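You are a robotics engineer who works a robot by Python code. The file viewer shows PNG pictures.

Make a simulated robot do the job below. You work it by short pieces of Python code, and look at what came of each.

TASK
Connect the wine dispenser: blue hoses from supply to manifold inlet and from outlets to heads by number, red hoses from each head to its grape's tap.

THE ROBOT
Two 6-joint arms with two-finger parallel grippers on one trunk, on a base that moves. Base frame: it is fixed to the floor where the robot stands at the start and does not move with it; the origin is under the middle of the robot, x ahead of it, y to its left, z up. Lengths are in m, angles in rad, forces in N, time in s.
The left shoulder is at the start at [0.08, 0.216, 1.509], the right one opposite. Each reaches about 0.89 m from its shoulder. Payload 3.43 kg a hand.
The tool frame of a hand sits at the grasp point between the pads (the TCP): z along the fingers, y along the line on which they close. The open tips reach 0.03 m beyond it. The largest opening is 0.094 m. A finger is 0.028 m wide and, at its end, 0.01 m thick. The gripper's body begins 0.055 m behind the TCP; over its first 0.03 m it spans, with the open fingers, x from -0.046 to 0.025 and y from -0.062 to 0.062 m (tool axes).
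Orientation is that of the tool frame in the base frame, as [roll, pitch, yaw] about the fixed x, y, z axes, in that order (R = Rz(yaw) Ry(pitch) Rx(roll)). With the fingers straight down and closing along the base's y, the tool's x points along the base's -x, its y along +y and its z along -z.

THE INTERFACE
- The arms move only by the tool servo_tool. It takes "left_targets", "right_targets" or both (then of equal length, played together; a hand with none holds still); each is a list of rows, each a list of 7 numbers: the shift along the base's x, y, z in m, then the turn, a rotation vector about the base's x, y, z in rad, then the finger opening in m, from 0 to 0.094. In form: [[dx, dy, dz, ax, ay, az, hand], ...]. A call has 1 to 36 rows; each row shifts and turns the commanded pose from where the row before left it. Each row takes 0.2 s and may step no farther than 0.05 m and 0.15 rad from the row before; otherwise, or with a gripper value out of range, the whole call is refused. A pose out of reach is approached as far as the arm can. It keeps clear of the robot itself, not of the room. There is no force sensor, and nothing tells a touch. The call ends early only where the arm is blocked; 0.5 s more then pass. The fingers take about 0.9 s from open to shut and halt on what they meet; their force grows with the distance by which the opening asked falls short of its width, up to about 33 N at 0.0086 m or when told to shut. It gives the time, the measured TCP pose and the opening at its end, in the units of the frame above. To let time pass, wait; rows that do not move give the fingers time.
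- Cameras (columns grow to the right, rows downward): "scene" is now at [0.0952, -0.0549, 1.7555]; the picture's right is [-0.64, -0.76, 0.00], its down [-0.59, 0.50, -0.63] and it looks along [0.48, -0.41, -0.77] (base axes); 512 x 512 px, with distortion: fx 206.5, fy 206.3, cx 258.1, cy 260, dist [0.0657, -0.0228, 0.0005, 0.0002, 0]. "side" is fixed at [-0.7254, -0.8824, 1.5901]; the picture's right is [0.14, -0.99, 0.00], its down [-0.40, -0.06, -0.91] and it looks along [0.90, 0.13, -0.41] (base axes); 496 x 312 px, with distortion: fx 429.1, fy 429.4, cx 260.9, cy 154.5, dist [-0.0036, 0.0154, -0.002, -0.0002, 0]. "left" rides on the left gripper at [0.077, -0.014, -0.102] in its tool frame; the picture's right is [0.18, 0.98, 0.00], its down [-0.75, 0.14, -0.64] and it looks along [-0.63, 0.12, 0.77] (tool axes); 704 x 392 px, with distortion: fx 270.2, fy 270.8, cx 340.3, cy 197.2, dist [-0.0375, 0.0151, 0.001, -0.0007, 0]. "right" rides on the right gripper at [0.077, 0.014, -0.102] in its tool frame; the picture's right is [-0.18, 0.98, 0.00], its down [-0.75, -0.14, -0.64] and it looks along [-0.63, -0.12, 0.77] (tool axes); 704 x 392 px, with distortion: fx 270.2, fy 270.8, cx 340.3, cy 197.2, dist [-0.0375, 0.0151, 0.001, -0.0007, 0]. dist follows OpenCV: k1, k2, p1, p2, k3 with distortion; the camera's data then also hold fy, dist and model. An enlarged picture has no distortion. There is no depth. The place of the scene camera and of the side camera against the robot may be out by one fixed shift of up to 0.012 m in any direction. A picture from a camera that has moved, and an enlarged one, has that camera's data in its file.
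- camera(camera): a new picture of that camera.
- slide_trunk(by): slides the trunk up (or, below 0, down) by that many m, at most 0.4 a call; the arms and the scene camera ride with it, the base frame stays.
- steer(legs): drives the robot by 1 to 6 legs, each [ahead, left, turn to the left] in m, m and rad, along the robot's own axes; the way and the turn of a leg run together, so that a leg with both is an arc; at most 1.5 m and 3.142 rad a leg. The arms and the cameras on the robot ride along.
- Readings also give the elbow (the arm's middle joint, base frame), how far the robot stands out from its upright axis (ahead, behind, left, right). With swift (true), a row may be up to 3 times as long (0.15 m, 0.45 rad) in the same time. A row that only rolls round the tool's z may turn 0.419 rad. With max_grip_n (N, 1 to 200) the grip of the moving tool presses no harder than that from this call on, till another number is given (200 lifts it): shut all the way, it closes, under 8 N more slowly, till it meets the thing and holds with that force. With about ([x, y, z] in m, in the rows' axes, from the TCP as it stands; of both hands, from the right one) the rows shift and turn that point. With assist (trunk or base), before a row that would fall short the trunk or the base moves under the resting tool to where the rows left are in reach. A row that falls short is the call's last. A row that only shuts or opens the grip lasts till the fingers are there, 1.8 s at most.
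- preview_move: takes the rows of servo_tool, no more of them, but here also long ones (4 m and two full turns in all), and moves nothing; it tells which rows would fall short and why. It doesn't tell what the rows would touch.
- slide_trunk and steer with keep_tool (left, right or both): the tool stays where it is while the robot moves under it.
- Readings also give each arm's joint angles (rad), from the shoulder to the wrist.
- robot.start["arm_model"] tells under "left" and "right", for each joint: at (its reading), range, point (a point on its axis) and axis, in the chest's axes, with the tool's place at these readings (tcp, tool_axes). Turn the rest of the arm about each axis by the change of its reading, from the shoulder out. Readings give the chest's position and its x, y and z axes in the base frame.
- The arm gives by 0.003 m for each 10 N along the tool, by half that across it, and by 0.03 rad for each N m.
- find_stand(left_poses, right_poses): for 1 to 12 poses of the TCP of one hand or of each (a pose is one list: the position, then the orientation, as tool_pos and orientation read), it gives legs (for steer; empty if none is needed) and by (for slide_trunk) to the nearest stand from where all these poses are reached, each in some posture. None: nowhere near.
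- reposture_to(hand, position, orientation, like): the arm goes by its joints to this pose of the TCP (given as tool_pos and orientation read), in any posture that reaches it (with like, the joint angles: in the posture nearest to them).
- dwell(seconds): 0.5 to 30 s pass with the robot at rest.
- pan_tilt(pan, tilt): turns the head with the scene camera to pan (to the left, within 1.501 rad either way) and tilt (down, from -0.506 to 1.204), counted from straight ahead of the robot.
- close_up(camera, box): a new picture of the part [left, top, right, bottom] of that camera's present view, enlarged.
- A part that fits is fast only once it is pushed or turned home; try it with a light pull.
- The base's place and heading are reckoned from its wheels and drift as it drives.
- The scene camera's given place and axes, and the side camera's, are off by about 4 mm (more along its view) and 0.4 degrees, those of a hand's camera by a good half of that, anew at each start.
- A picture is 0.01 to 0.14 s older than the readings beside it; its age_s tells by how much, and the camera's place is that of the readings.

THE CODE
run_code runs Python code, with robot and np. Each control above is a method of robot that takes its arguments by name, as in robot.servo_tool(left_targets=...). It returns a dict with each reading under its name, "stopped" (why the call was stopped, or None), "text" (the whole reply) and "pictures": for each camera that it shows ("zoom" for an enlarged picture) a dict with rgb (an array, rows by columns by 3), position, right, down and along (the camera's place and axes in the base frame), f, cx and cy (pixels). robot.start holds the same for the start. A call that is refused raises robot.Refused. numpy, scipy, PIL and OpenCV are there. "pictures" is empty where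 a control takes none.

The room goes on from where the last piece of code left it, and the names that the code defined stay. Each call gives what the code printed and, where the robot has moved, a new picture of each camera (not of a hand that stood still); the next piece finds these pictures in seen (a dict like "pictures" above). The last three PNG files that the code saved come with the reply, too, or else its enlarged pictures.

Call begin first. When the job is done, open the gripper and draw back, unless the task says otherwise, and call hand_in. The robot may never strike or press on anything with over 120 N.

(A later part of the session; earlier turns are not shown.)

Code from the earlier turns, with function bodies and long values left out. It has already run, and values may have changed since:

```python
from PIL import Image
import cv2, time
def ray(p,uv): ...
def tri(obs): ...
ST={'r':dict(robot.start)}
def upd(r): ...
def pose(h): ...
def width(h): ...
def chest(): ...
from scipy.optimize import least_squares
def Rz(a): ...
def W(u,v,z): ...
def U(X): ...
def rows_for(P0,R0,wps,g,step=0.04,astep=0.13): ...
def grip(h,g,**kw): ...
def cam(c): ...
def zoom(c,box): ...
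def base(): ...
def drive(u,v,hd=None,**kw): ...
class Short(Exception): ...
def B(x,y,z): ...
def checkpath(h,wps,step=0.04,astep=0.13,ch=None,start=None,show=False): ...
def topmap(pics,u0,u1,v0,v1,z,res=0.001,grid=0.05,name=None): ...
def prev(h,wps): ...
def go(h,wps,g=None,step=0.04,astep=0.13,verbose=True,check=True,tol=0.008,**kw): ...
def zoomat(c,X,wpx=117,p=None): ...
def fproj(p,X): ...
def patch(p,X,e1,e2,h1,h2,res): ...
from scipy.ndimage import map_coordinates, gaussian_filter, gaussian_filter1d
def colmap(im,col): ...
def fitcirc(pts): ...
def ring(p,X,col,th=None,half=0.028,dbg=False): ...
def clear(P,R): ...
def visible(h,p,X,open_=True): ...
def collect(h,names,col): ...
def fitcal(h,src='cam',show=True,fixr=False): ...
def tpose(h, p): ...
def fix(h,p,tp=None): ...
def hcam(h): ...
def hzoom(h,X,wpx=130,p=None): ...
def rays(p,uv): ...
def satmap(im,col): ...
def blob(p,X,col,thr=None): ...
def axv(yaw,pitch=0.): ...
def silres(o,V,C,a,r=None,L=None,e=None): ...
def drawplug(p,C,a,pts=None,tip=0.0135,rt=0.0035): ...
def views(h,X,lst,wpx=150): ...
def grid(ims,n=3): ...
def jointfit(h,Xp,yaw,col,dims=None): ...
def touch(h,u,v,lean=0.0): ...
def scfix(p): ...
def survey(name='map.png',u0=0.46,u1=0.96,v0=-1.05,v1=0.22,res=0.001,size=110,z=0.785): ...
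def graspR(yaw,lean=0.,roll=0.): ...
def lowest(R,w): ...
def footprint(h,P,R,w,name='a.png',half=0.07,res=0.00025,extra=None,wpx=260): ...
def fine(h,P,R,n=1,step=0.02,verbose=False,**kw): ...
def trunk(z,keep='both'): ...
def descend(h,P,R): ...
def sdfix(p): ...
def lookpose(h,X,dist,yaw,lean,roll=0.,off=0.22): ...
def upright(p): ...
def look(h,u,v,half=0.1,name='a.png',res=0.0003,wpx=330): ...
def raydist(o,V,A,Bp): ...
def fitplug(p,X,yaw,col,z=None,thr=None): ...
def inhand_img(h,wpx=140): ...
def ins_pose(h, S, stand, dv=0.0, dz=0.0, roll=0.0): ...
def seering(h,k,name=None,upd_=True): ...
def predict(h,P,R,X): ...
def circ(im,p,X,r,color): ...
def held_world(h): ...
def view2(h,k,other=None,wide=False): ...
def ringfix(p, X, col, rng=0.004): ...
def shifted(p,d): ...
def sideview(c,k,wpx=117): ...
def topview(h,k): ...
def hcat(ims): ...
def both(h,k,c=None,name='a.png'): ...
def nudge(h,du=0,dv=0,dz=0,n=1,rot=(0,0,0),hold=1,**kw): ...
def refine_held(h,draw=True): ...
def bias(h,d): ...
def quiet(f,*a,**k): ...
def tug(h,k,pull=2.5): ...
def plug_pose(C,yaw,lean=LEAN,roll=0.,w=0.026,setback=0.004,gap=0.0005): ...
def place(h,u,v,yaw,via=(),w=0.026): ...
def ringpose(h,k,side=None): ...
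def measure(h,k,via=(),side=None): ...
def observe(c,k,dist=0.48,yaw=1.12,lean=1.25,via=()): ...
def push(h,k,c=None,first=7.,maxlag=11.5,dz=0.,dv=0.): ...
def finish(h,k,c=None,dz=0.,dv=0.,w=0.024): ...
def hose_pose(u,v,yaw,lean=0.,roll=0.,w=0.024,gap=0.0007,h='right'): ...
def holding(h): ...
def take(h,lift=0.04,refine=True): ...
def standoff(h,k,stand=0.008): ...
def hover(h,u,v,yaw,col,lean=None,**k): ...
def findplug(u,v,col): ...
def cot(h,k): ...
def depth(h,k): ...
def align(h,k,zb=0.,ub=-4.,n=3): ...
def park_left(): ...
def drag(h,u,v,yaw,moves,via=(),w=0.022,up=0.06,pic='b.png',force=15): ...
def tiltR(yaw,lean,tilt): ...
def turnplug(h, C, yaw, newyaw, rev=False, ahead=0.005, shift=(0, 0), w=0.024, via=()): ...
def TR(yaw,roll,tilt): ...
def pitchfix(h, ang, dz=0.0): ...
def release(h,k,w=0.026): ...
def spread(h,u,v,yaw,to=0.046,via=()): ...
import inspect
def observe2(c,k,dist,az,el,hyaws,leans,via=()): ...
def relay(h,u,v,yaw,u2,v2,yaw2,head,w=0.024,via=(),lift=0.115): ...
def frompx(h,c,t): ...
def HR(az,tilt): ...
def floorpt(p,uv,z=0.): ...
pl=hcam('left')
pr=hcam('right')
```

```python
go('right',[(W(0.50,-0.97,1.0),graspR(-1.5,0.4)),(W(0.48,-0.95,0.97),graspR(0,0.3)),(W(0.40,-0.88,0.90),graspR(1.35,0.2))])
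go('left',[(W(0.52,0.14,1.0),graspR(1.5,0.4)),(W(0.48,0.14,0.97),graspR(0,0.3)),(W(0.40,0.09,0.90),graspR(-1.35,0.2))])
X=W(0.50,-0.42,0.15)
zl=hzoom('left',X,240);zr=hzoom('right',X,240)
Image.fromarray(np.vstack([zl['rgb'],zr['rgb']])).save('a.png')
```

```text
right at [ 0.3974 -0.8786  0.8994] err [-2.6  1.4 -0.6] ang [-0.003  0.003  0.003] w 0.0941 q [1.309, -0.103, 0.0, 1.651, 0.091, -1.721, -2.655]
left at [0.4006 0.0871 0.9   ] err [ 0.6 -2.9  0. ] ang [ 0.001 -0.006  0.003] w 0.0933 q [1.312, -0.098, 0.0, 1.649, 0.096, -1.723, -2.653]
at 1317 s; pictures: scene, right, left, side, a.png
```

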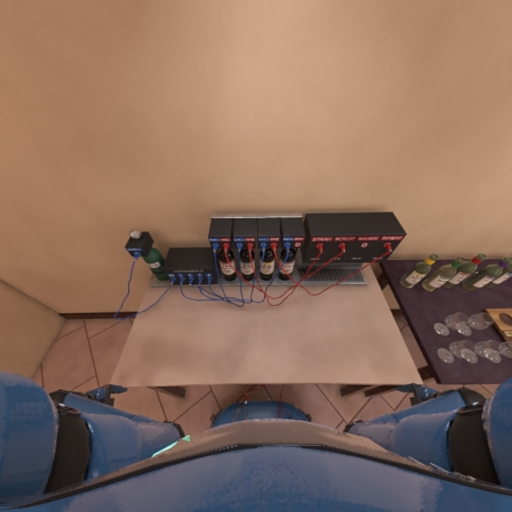

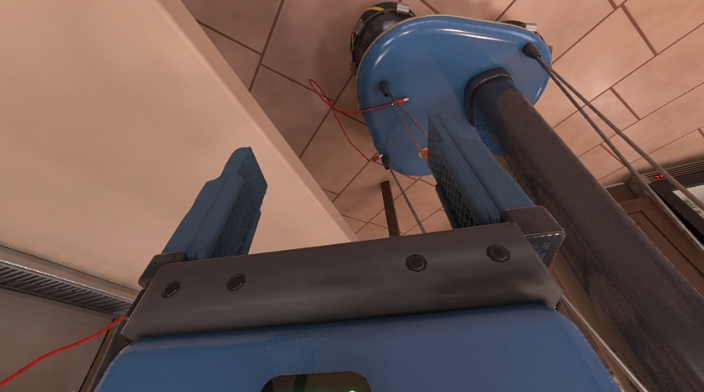

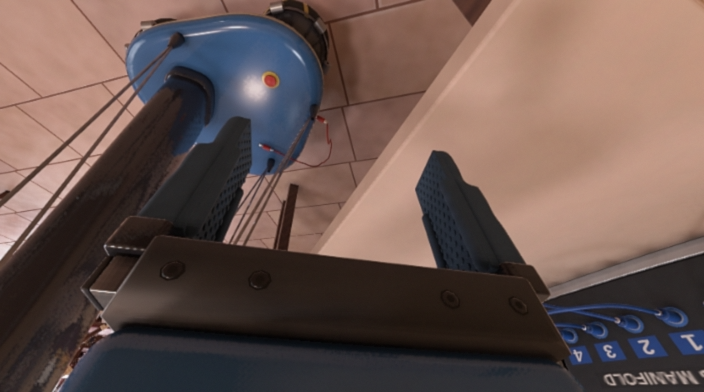

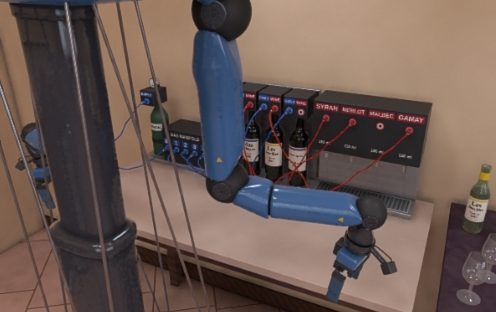

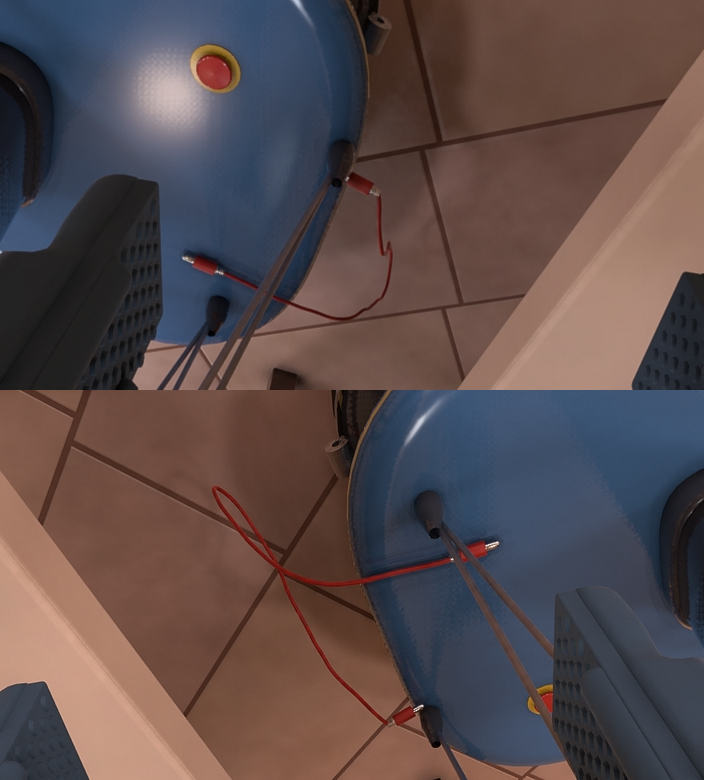

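```python
for nm,a,b in[('plugR',(204,264),(476,548)),('plugL',(361,184),(404,716)),('U',(387,250),(216,489)),('rim',(274,297),(364,580))]:
    X,r=tri([(zl,a),(zr,(b[0],b[1]-390))]);print(nm,U(X),r)
print(zl['rgb'].shape)
```

```text
plugR [ 0.3488 -0.4933  0.2761] [0.0021, 0.0021]
plugL [ 0.4825 -0.3074  0.281 ] [0.0005, 0.0005]
U [ 0.6076 -0.5598  0.0555] [0.0102, 0.0102]
rim [ 0.4517 -0.5086  0.2793] [0.0109, 0.0109]
(390, 704, 3)
at 1317 s; pictures: none, as the robot has not moved
```

```python
BASE0=list(ST['r']['robot x, y, heading'])
r=upd(robot.steer(legs=[[-0.25,0,0]]));print(r['stopped'],r['robot x, y, heading'])
X=W(0.35,-0.42,0.15)
zl=hzoom('left',X,300);zr=hzoom('right',X,300)
Image.fromarray(np.vstack([zl['rgb'],zr['rgb']])).save('a.png')
```

```text
None [-0.1451, -0.3737, -0.315]
at 1321 s; pictures: scene, right, left, side, a.png
```

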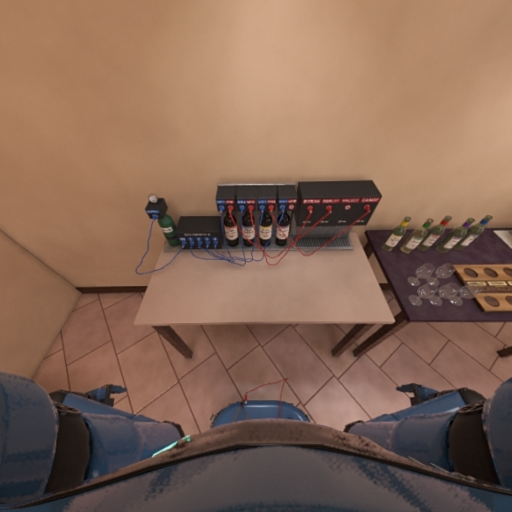

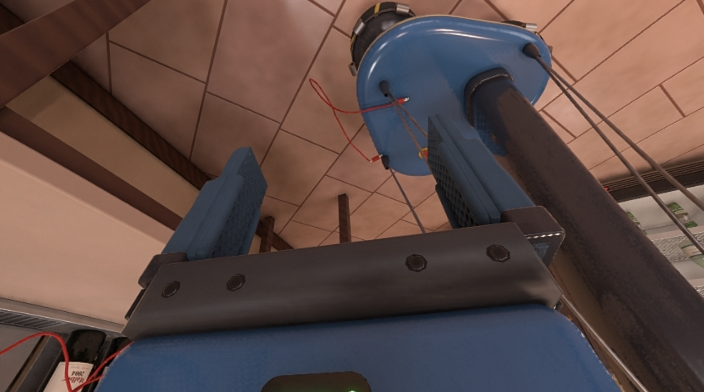

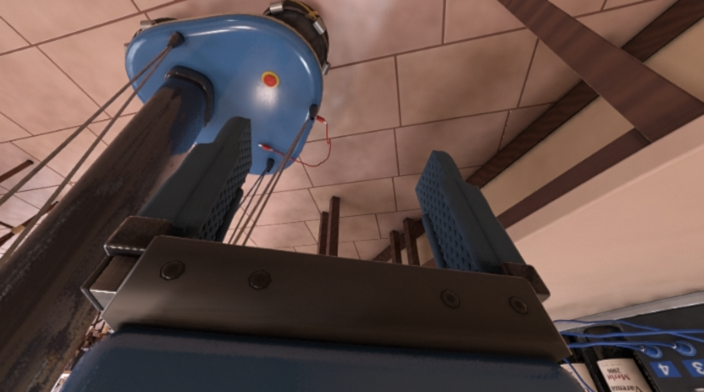

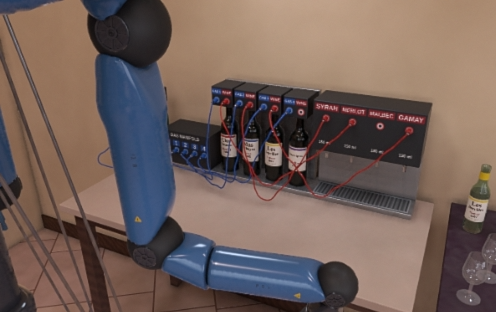

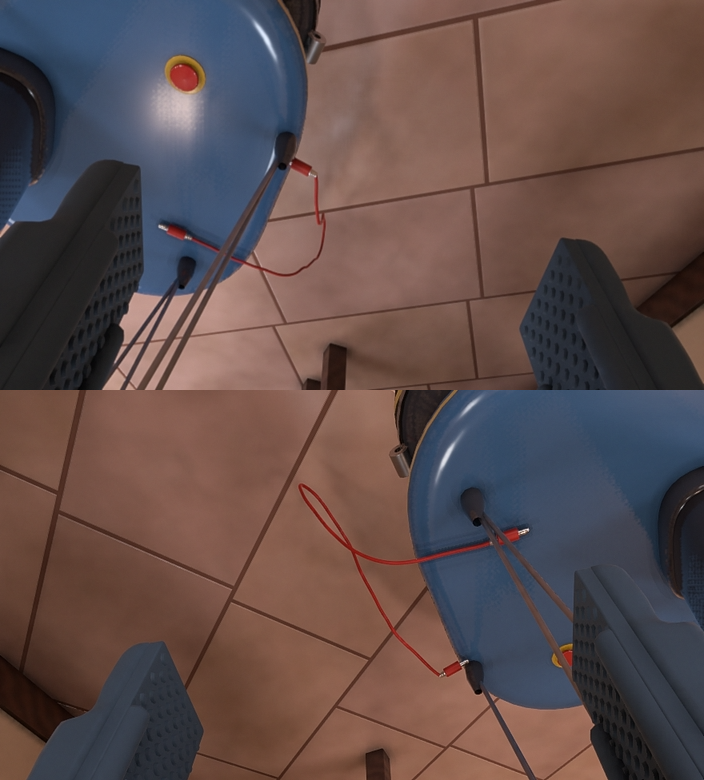

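```python
r=upd(robot.steer(legs=[[-0.30,0,0]]));print(r['stopped'],r['robot x, y, heading'],U(np.array([*r['robot x, y, heading'][:2],0])))
print(U(pose('left')[0]),U(pose('right')[0]))
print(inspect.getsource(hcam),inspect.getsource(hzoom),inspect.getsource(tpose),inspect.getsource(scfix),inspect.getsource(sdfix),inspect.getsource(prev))
```

```text
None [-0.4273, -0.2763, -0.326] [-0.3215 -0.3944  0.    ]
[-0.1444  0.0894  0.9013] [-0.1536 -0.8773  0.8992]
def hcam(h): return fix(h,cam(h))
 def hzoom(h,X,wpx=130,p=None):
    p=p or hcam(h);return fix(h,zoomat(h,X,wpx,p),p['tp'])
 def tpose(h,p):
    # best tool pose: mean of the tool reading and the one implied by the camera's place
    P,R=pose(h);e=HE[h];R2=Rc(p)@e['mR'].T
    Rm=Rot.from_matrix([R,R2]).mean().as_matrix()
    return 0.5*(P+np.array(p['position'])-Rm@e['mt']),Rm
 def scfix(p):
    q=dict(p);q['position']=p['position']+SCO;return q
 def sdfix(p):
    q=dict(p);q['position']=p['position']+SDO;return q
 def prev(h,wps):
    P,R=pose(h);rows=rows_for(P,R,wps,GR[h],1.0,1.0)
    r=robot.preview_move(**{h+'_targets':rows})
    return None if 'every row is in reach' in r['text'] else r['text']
at 1323 s; pictures: scene, right, left, side
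```

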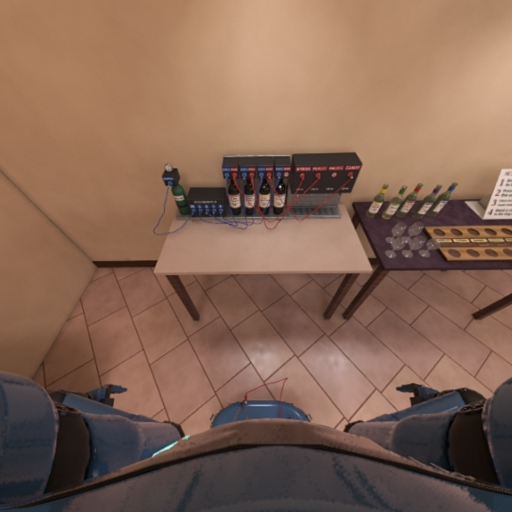

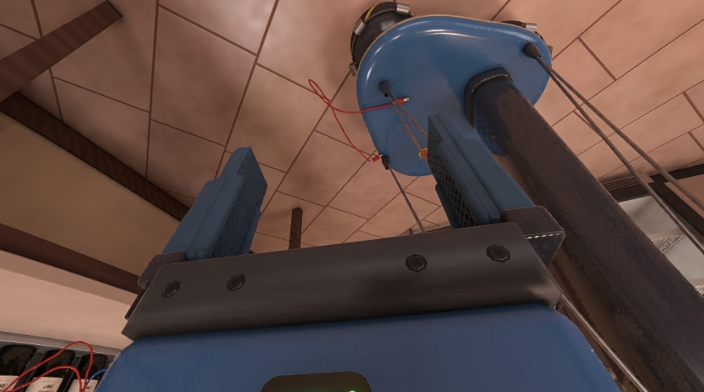

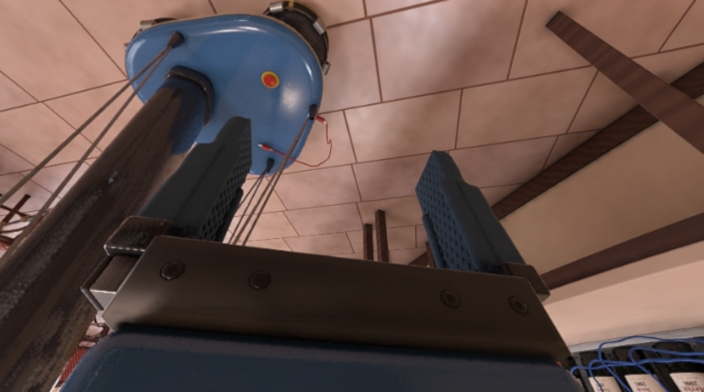

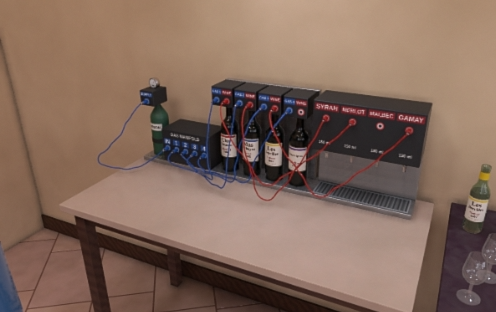

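```python
go('right',[(W(0.08,-0.80,0.95),graspR(1.9,0.2))])
go('left',[(W(0.12,-0.05,0.95),graspR(-2.0,0.2))])
trunk(1.11,keep=None)
X=W(-0.03,-0.47,0.2)
zl=hzoom('left',X,330);zr=hzoom('right',X,330)
Image.fromarray(np.vstack([zl['rgb'],zr['rgb']])).save('a.png')
```

```text
right at [ 0.0809 -0.8009  0.9508] err [ 0.9 -0.9  0.8] ang [-0.006  0.004  0.002] w 0.0941 q [0.588, 0.134, 0.0, 1.545, 0.119, -1.834, -2.48]
left at [ 0.1175 -0.0513  0.9509] err [-2.5 -1.3  0.9] ang [-0.004  0.003 -0.001] w 0.0933 q [0.429, 0.138, 0.0, 1.539, 0.14, -1.827, -2.395]
chest 1.1094 [ 0.1166 -0.0499  0.5539] [ 0.0791 -0.8016  0.5532]
at 1334 s; pictures: scene, right, left, side, a.png
```

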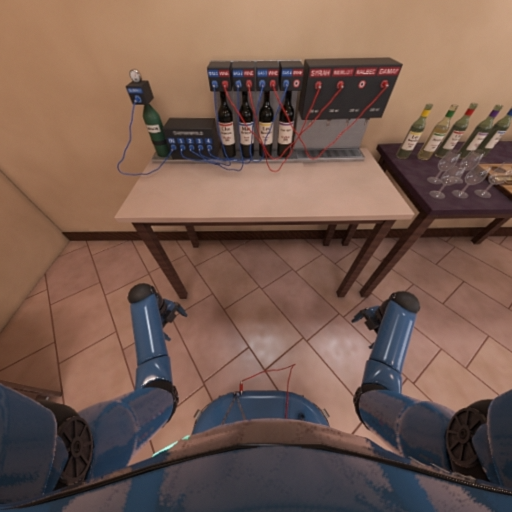

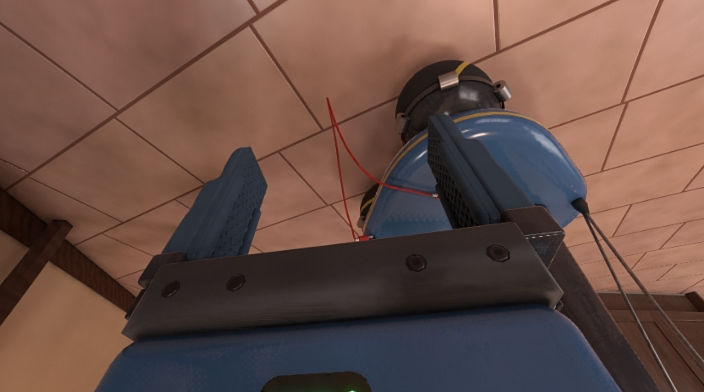

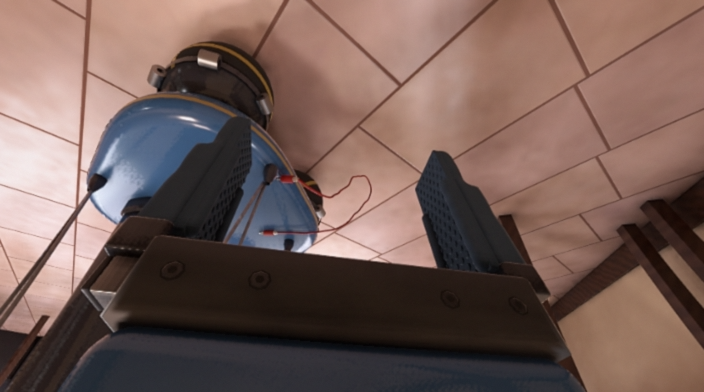

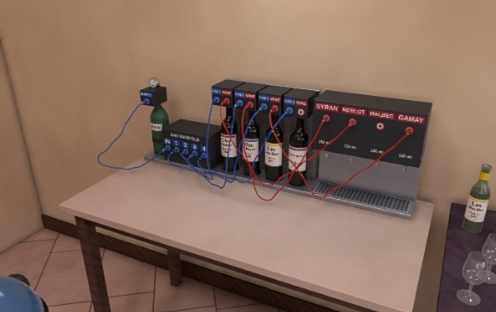

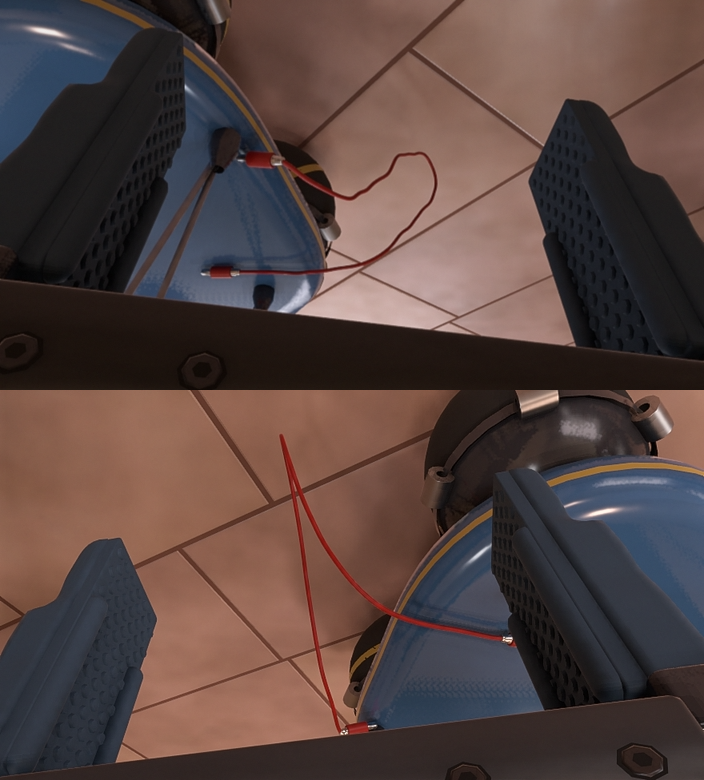

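```python
from scipy.interpolate import CubicSpline
from scipy.ndimage import distance_transform_edt
zc=scfix(zoomat('scene',W(-0.02,-0.45,0.17),85))
views=[zl,zr,zc]
def redmask(im):
    f=im.astype(float);return (f[...,0]>50)&(f[...,0]>2.3*f[...,1])&(f[...,0]>2.0*f[...,2])
def fitcurve(views,init,n=16,fixed_len=None):
    DT=[distance_transform_edt(~redmask(v['rgb']))-distance_transform_edt(redmask(v['rgb']))+3 for v in views]
    init=np.array(init);s=np.r_[0,np.cumsum(np.linalg.norm(np.diff(init,axis=0),axis=1))];t=np.linspace(0,1,n)
    C0=CubicSpline(s/s[-1],init)(t);tt=np.linspace(0,1,120)
    def f(x):
        C=x.reshape(-1,3);Q=CubicSpline(t,C)(tt);res=[]
        for v,D in zip(views,DT):
            uv=fproj(v,Q);res.append(map_coordinates(D,[uv[:,1],uv[:,0]],order=1,mode='nearest'))
        L=np.linalg.norm(np.diff(C,axis=0),axis=1)
        return np.r_[np.concatenate(res),(C[:-2]-2*C[1:-1]+C[2:]).ravel()*150,(L-L.mean())*400,(C[[0,-1]]-C0[[0,-1]]).ravel()*1500]
    x=least_squares(f,C0.ravel(),loss='soft_l1',f_scale=4,x_scale=0.005).x
    return CubicSpline(t,x.reshape(-1,3))(tt)
init=[W(-0.18,-0.495,0.276),W(-0.098,-0.509,0.272),W(-0.02,-0.52,0.235),W(0.04,-0.545,0.15),W(0.06,-0.56,0.07),W(0.025,-0.50,0.10),W(-0.01,-0.40,0.20),W(-0.047,-0.305,0.28)]
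Q=fitcurve(views,init)
ims=[]
for v in views:
    im=v['rgb'].copy()
    for i,(x,y) in enumerate(fproj(v,Q)):
        if i%4==0: cv2.circle(im,(int(x),int(y)),1,(0,255,0),-1)
        if i%12==0: cv2.putText(im,str(i),(int(x)+4,int(y)),0,0.4,(255,255,0),1)
    ims.append(im)
Image.fromarray(hcat([np.vstack(ims[:2]),ims[2]])).save('a.png')
for i in range(0,120,6): print(i,U(Q[i]))
print(np.linalg.norm(np.diff(Q,axis=0),axis=1).sum())
```

```text
0 [-0.1752 -0.4935  0.2789]
6 [-0.1432 -0.4986  0.2797]
12 [-0.1085 -0.5043  0.2809]
18 [-0.0704 -0.5117  0.2786]
24 [-0.033  -0.5223  0.2679]
30 [-0.0054 -0.5361  0.245 ]
36 [ 0.0148 -0.5466  0.2137]
42 [ 0.0327 -0.5599  0.1791]
48 [ 0.0487 -0.576   0.1407]
54 [ 0.0567 -0.5779  0.0989]
60 [ 0.0532 -0.5608  0.0768]
66 [ 0.0448 -0.5378  0.0821]
72 [ 0.0364 -0.5152  0.1034]
78 [ 0.0266 -0.4888  0.1266]
84 [ 0.0203 -0.4714  0.1578]
90 [ 0.0138 -0.4529  0.1924]
96 [ 0.0043 -0.4281  0.2261]
102 [-0.0058 -0.4044  0.2579]
108 [-0.0194 -0.3723  0.2755]
114 [-0.0343 -0.3354  0.2812]
0.7465379559513181
at 1334 s; pictures: a.png
```

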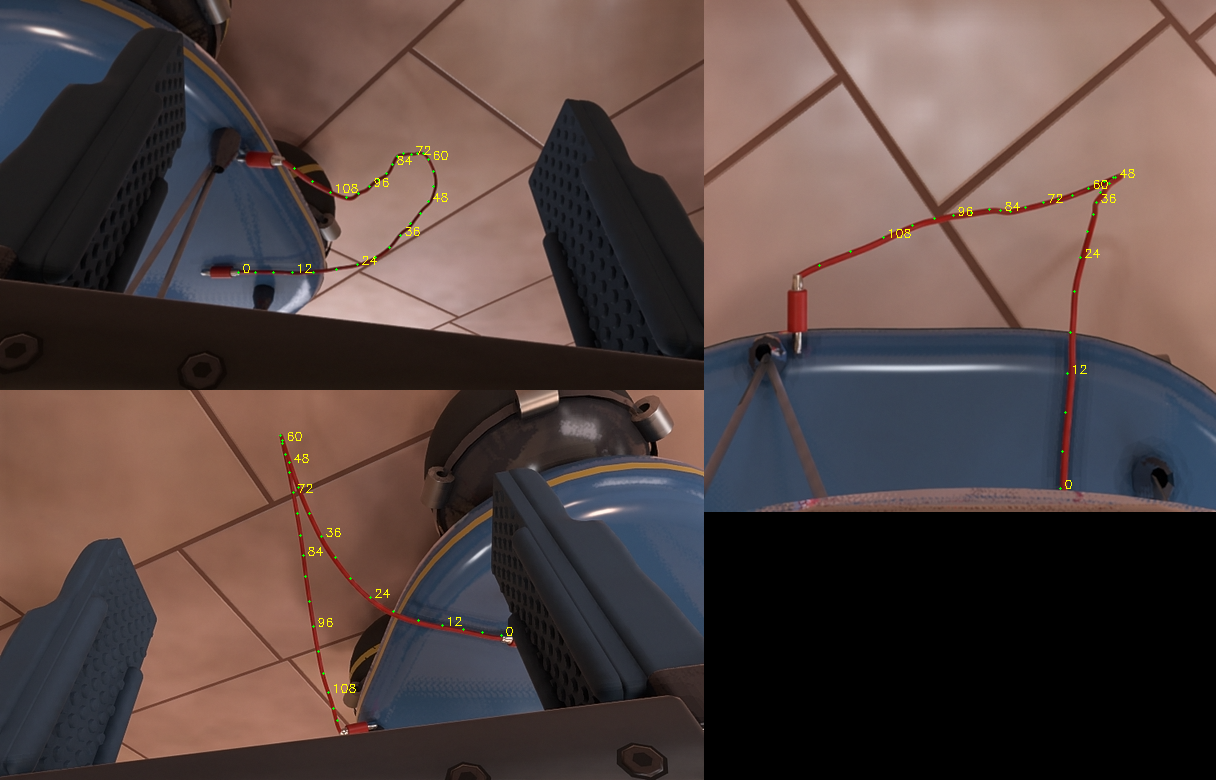

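```python
trunk(0.86,keep=None)
i=44;G=Q[i];t=Q[i+4]-Q[i-4];t/=np.linalg.norm(t)
h='right'
for ln in[0.9,0.7,1.1]:
  for sg in[1,-1]:
    a=W(-0.1,np.sin(ln),-np.cos(ln));a/=np.linalg.norm(a);y=sg*np.cross(a,t);y/=np.linalg.norm(y);R=np.c_[np.cross(y,a),y,a]
    Pq=G-0.012*a
    print(ln,sg,'x',U(R[:,0]),'y',U(y),prev(h,[(Pq-0.08*a,R),(Pq,R),(Pq+W(0.08,0,0.15),R)]))
```

```text
chest 0.8628 [ 0.1167 -0.0513  0.3045] [ 0.0797 -0.8016  0.3026]
0.9 1 x [ 0.4028 -0.5368 -0.7413] y [-0.9099 -0.3229 -0.2606] None
0.9 -1 x [-0.4028  0.5368  0.7413] y [0.9099 0.3229 0.2606] None
0.7 1 x [ 0.444  -0.6559 -0.6105] y [-0.8905 -0.3986 -0.2193] None
0.7 -1 x [-0.444   0.6559  0.6105] y [0.8905 0.3986 0.2193] None
1.1 1 x [ 0.3764 -0.3863 -0.842 ] y [-0.9211 -0.2537 -0.2954] None
1.1 -1 x [-0.3764  0.3863  0.842 ] y [0.9211 0.2537 0.2954] None
at 1338 s; pictures: scene, right, left, side
```

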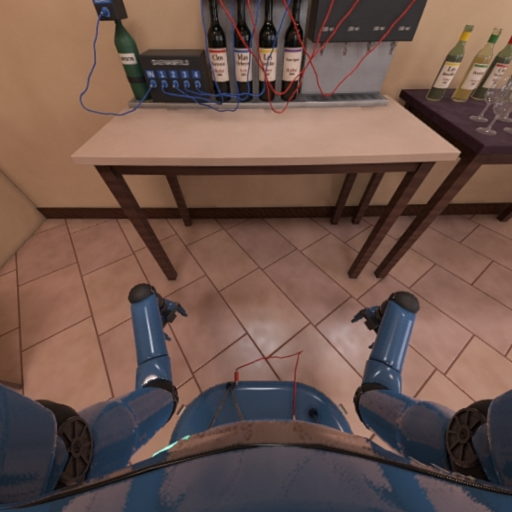

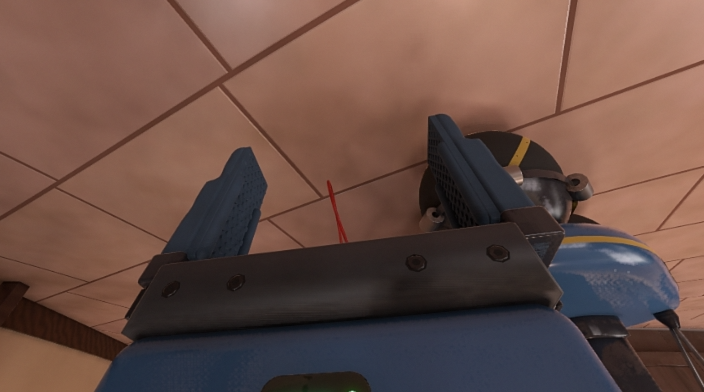

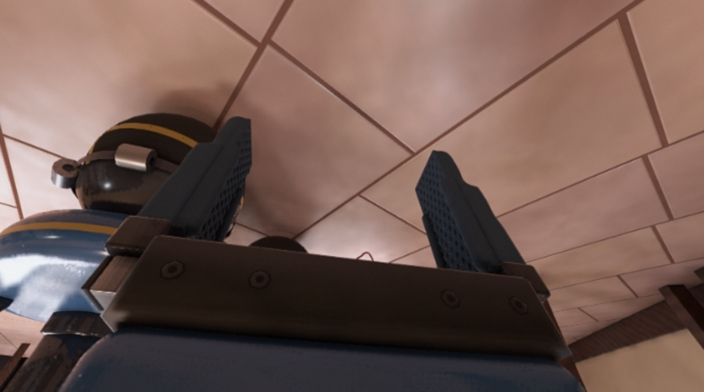

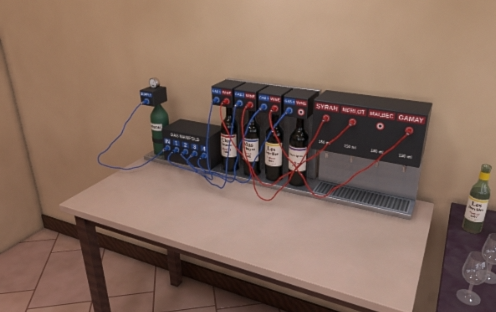

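```python
ln=0.9;a=W(-0.1,np.sin(ln),-np.cos(ln));a/=np.linalg.norm(a);y=np.cross(a,t);y/=np.linalg.norm(y);Rq=np.c_[np.cross(y,a),y,a];Pq=G-0.012*a
go(h,[(Pq-0.08*a,Rq)],g=0.05,step=0.025)
go('left',[(W(0.22,-0.20,0.33),graspR(-2.05,0.8))])
def overlay(v,Q,mark=None):
    im=v['rgb'].copy()
    for i,(x,y) in enumerate(fproj(v,Q)):
        if i%4==0 and abs(x)<5000 and abs(y)<5000: cv2.circle(im,(int(x),int(y)),1,(0,255,0),-1)
    if mark is not None:
        x,y=fproj(v,mark);cv2.drawMarker(im,(int(x),int(y)),(255,255,0),cv2.MARKER_CROSS,12)
    return im
zl=hzoom('left',G,220);zr=hzoom('right',G,330)
Image.fromarray(np.vstack([overlay(zl,Q,G),overlay(zr,Q,G)])).save('a.png')
```

```text
right at [ 0.0475 -0.6372  0.2258] err [-0.2  0.4  1.8] ang [0.003 0.004 0.002] w 0.05 q [0.534, 0.127, 0.0, 1.052, 0.682, -1.792, -2.642]
left at [ 0.218  -0.2013  0.3299] err [-2.  -1.3 -0.1] ang [ 0.002  0.005 -0.   ] w 0.0933 q [0.213, 0.6, 0.0, 0.73, 0.616, -1.852, -2.238]
at 1341 s; pictures: scene, right, left, side, a.png
```

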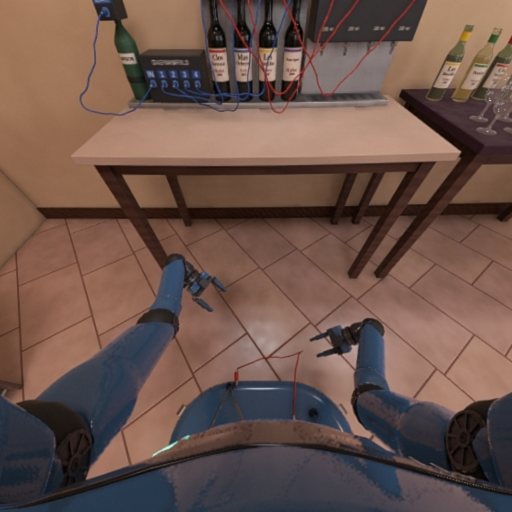

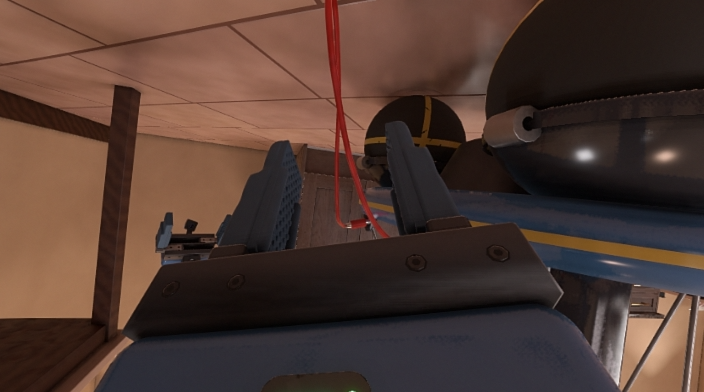

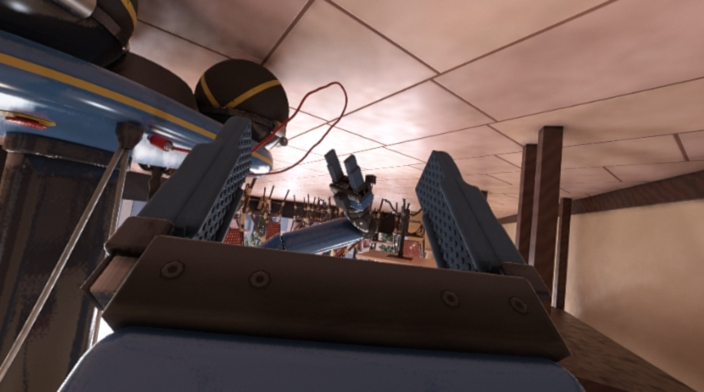

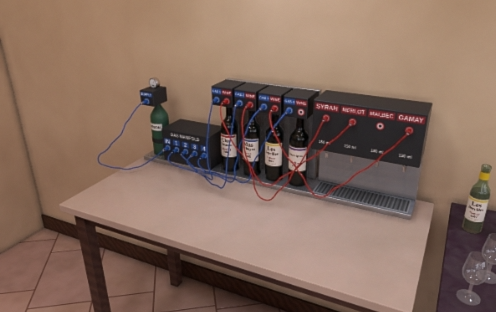

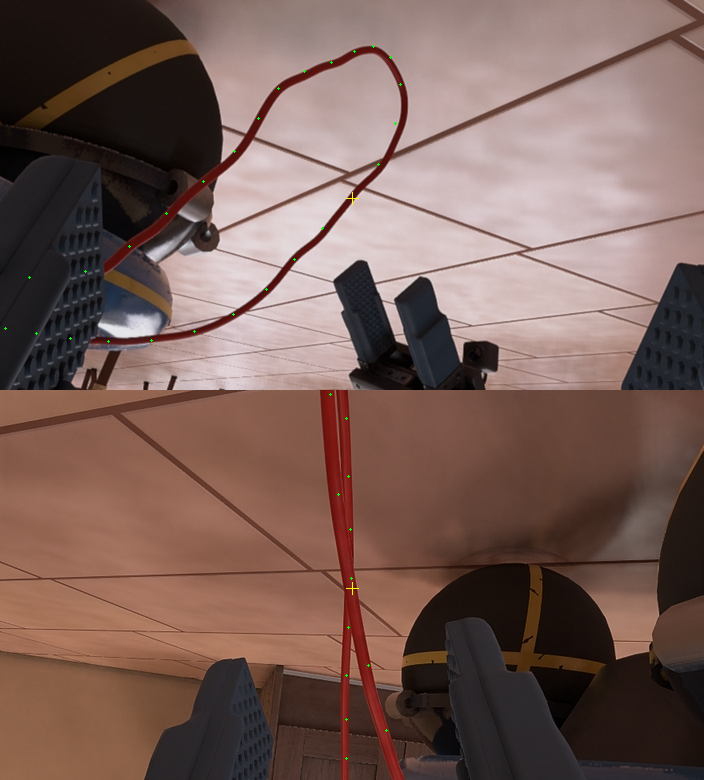

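```python
go(h,[(Pq,Rq)],step=0.015)
z1=hzoom('left',G,160)
grip(h,0.0,max_grip_n=22);print(width(h))
z2=hzoom('left',G,160)
Image.fromarray(np.vstack([z1['rgb'],z2['rgb']])).save('a.png')
```

```text
right at [ 0.0397 -0.5733  0.1741] err [-0.1  1.9 -0.4] ang [-0.001 -0.002  0.003] w 0.05 q [0.38, 0.126, 0.0, 0.859, 0.752, -1.552, -2.674]
0.0044
at 1346 s; pictures: scene, right, side, a.png
```

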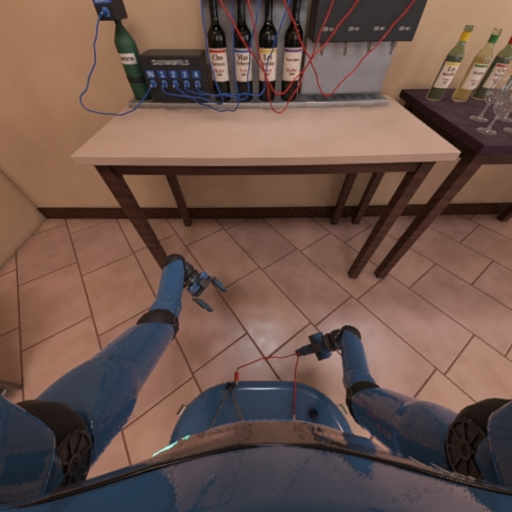

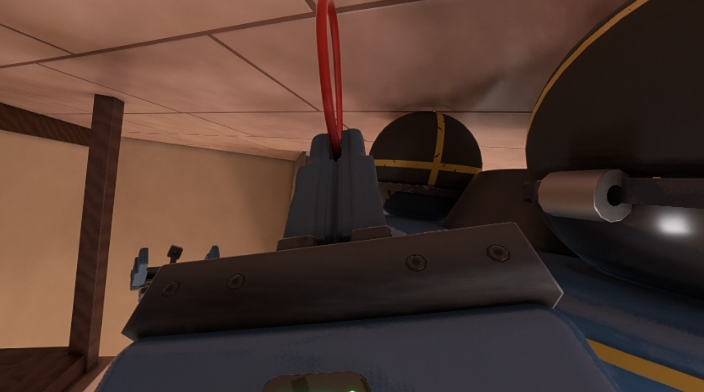

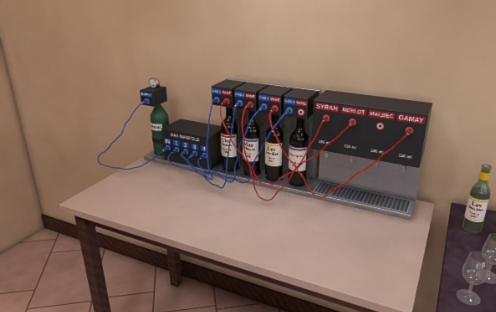

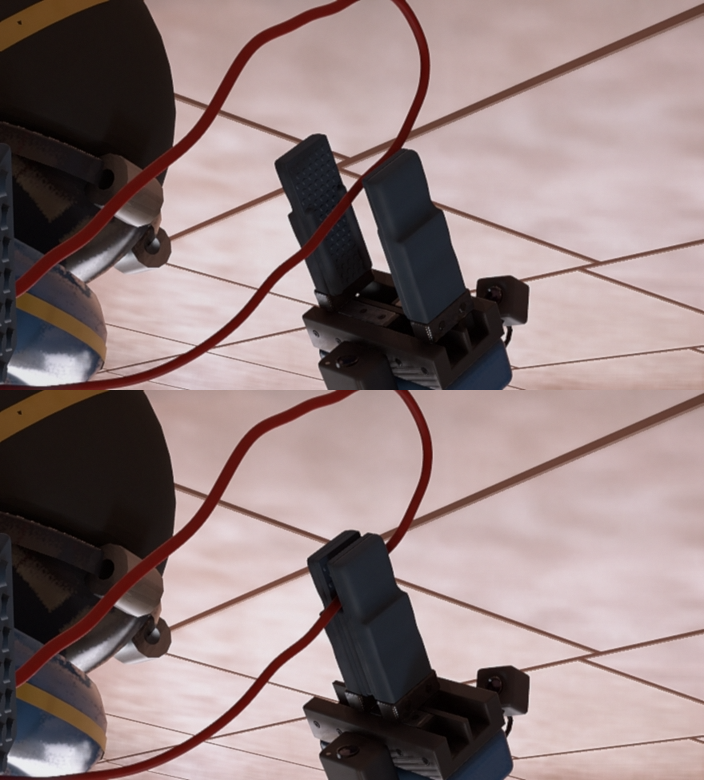

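```python
go('left',[(W(0.12,-0.02,0.36),graspR(-1.0,0.3))])
go(h,[(W(0.06,-0.56,0.28),graspR(2.0,0.5)),(W(0.07,-0.54,0.42),graspR(2.0,0.25))],step=0.015,astep=0.06)
print(width(h))
trunk(1.16,keep=None);print(width(h))
```

```text
left at [ 0.1195 -0.0217  0.3623] err [-0.5 -1.7  2.3] ang [-0.002 -0.006 -0.005] w 0.0933 q [0.583, 0.087, 0.0, 1.763, 0.314, -1.833, -1.492]
Traceback (most recent call last):
  File "code178", line 2, in <module>
    go(h,[(W(0.06,-0.56,0.28),graspR(2.0,0.5)),(W(0.07,-0.54,0.42),graspR(2.0,0.25))],step=0.015,astep=0.06)
    ~~^^^^^^^^^^^^^^^^^^^^^^^^^^^^^^^^^^^^^^^^^^^^^^^^^^^^^^^^^^^^^^^^^^^^^^^^^^^^^^^^^^^^^^^^^^^^^^^^^^^^^^
  File "code11", line 9, in go
    if t: raise Short(t)
          ^^^^^^^^^^^^^^
Short: right hand would fall short: row 2 (row 2: joint 5 at its end (1 is at the shoulder); short by 0.049 m and 0.087 rad; the last pose is in reach with the trunk moved by 0.05 m; with assist the robot looks for a place from which the rows are in reach)
at 1349 s; pictures: scene, left, side
```

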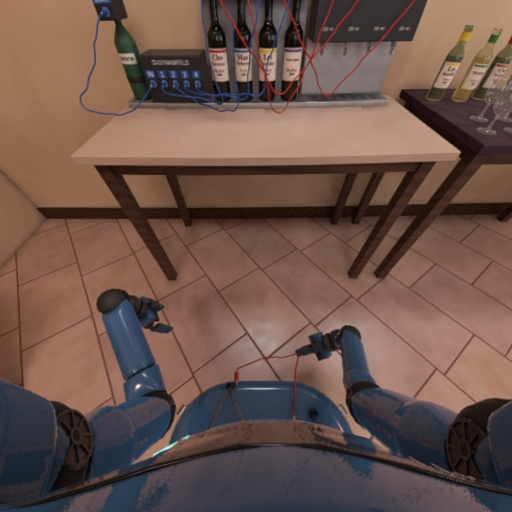

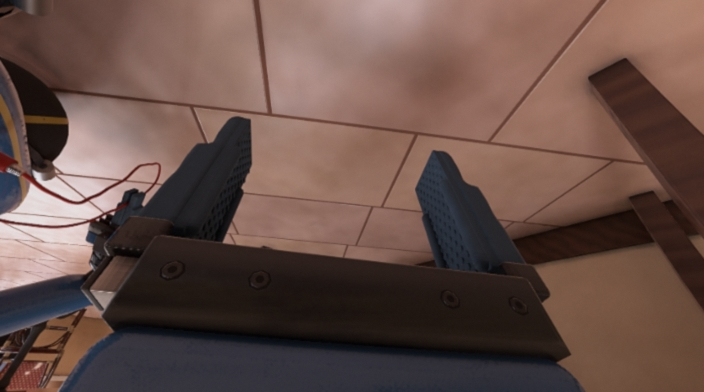

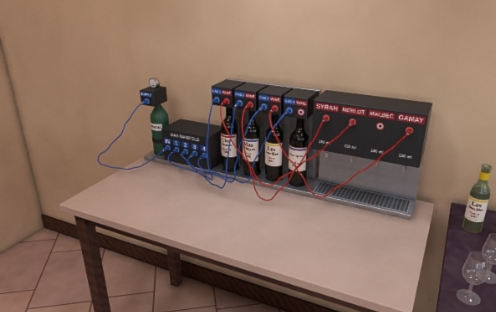

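```python
go(h,[(W(0.06,-0.56,0.26),graspR(2.0,0.5)),(W(0.07,-0.55,0.34),graspR(2.0,0.25))],step=0.015,astep=0.06)
print(width(h))
trunk(1.10,keep=None);print(width(h))
```

```text
right at [ 0.0717 -0.5512  0.3397] err [ 1.7 -1.2 -0.3] ang [ 0.004 -0.003  0.004] w 0.0044 q [-0.045, -0.054, 0.0, 1.866, 0.246, -1.897, -1.899]
0.0044
chest 1.0969 [ 0.1187 -0.0206  0.5966] [ 0.0707 -0.5516  0.5751]
0.0044
at 1356 s; pictures: scene, right, left, side
```

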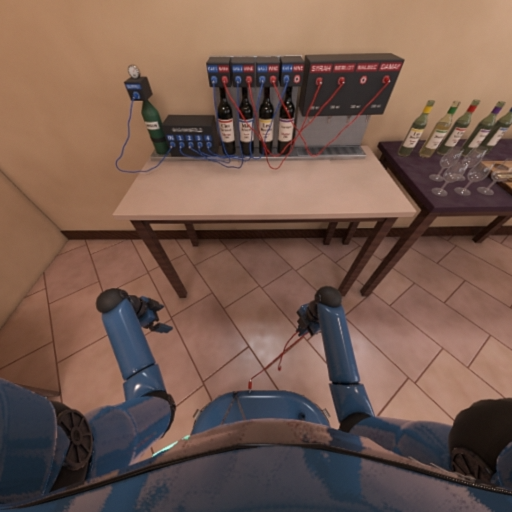

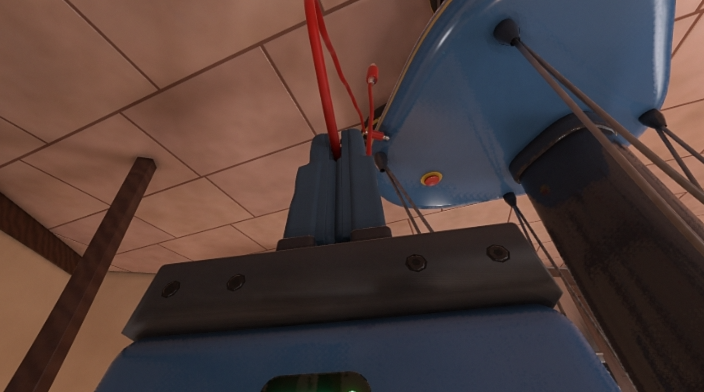

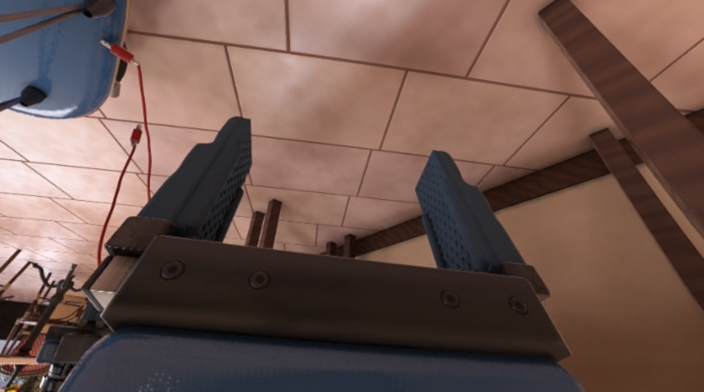

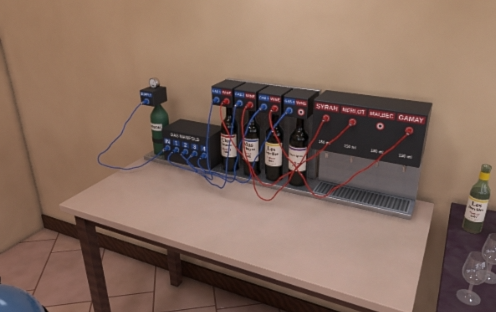

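```python
go(h,[(W(0.07,-0.44,0.60),graspR(1.7,0.25))],step=0.015,astep=0.06)
trunk(1.30,keep=None);trunk(1.509,keep=None);print(width(h))
upd(robot.dwell(seconds=3))
go('left',[(W(0.15,0.05,1.0),graspR(-1.5,0.6))])
```

```text
right at [ 0.071  -0.4394  0.5997] err [ 1.   0.6 -0.3] ang [-0.003 -0.    -0.004] w 0.0044 q [-0.375, -0.026, 0.0, 1.92, 0.248, -1.826, -1.264]
chest 1.3009 [ 0.12   -0.0209  0.8   ] [ 0.0703 -0.4399  0.8031]
chest 1.5071 [ 0.12   -0.022   1.0069] [ 0.0708 -0.4396  1.009 ]
0.0044
left at [0.15   0.0498 1.0007] err [ 0.  -0.2  0.7] ang [0.002 0.001 0.004] w 0.0933 q [0.747, 0.456, 0.0, 1.141, 0.496, -1.95, -2.131]
at 1372 s; pictures: scene, right, left, side
```

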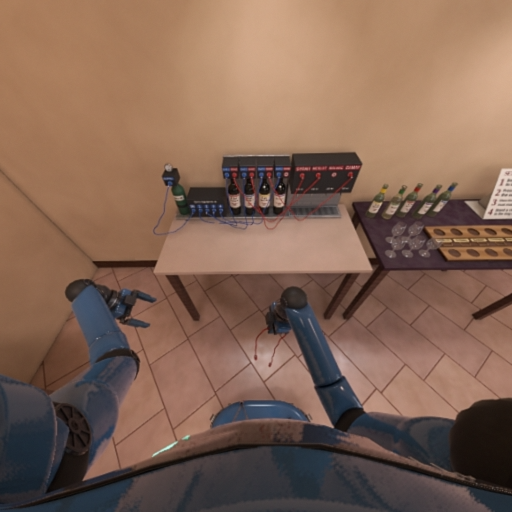

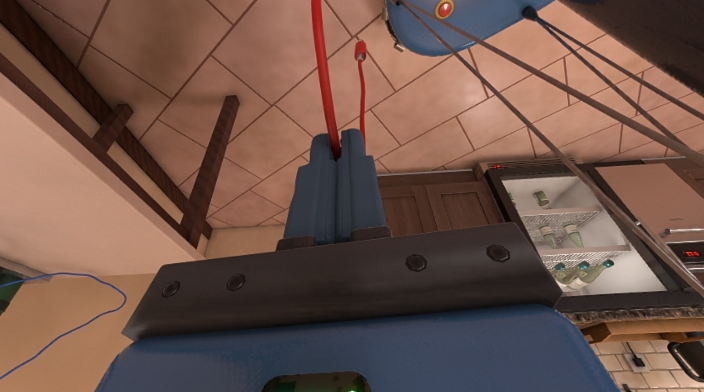

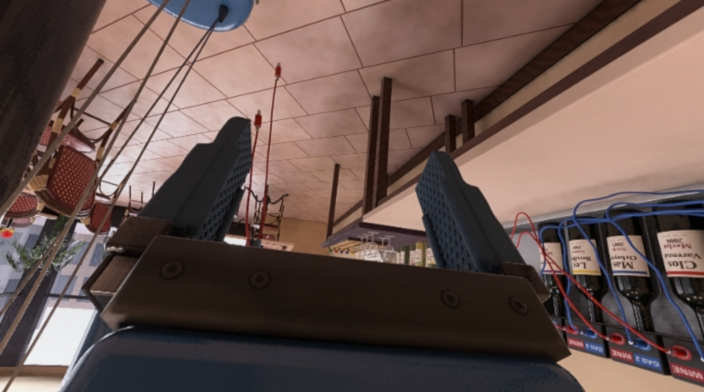

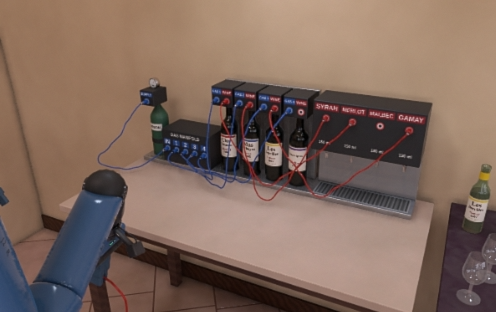

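```python
h='right'
go('left',[(W(0.10,0.08,1.03),graspR(-0.7,0.5)),(W(0.05,0.08,1.05),graspR(0,0.5))])
du=-0.55
for az in[0.5,0.2,0.8]:
    wp=[(W(0.10,-0.44,1.0),graspR(0.3,0.1)),(W(0.12,-0.42,1.0),graspR(-1.1,0.0)),(W(0.15,-0.38,1.2),Rz(az)@TR(-1.57,0,0.7)),(W(0.17,-0.32,1.39),Rz(az)@TR(-1.57,0,1.15))]
    t=prev(h,wp);print(az,t)
    if t is None: break
if t is None: go(h,wp,step=0.015,astep=0.06);print(width(h))
```

```text
left at [0.0496 0.08   1.051 ] err [-0.4  0.   1. ] ang [-0.003  0.002  0.001] w 0.0933 q [0.953, -0.065, 0.0, 2.028, 0.4, -1.648, -0.845]
0.5 None
right at [ 0.1705 -0.3185  1.3902] err [0.5 1.5 0.2] ang [-0.003 -0.002 -0.001] w 0.0044 q [-0.696, 0.4, 0.0, 2.395, -0.171, -1.648, 1.632]
0.0044
at 1396 s; pictures: scene, right, left, side
```

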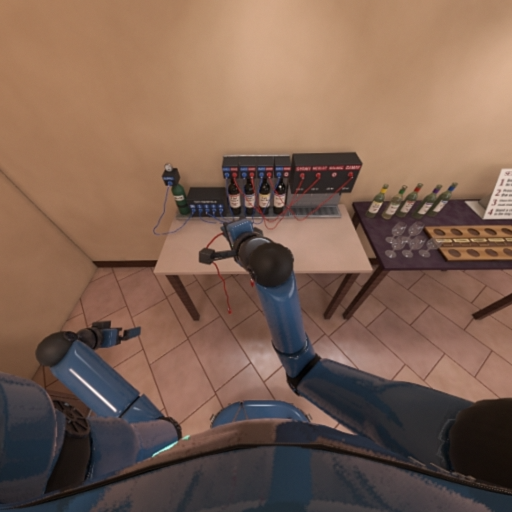

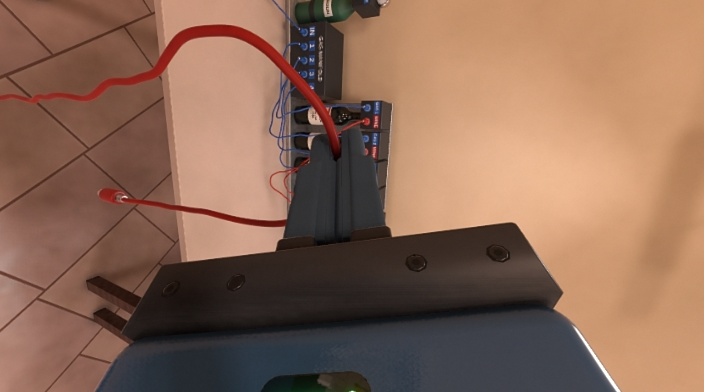

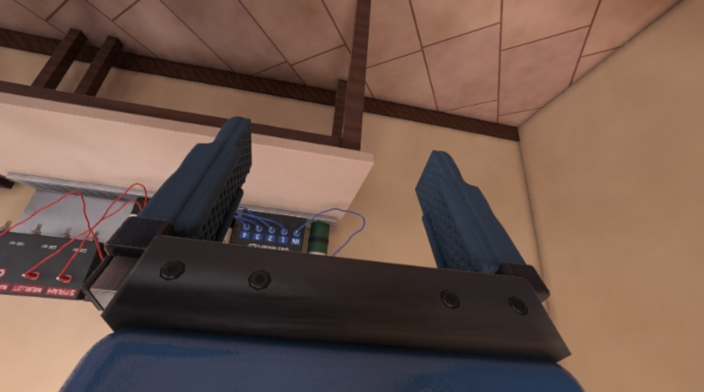

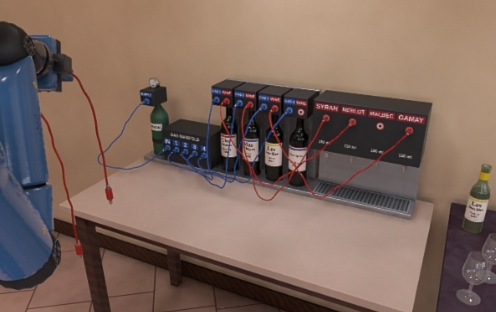

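```python
ps=sdfix(seen['side']);pc=scfix(seen['scene'])
X,r=tri([(ps,(79,250)),(pc,(229,311))]);print(U(X),r)
assert X[2]>0.85
r=upd(robot.steer(legs=[[0.38,0,0]]));print(r['stopped'],r['robot x, y, heading'],U(np.array([*r['robot x, y, heading'][:2],0])),width(h))
print(BASE0)
```

```text
[ 0.1702 -0.2631  0.9371] [0.0017, 0.0017]
None [-0.0667, -0.3995, -0.331] [ 0.0596 -0.4006  0.    ] 0.0044
[0.0957, -0.4476, -0.318]
at 1403 s; pictures: scene, right, left, side
```

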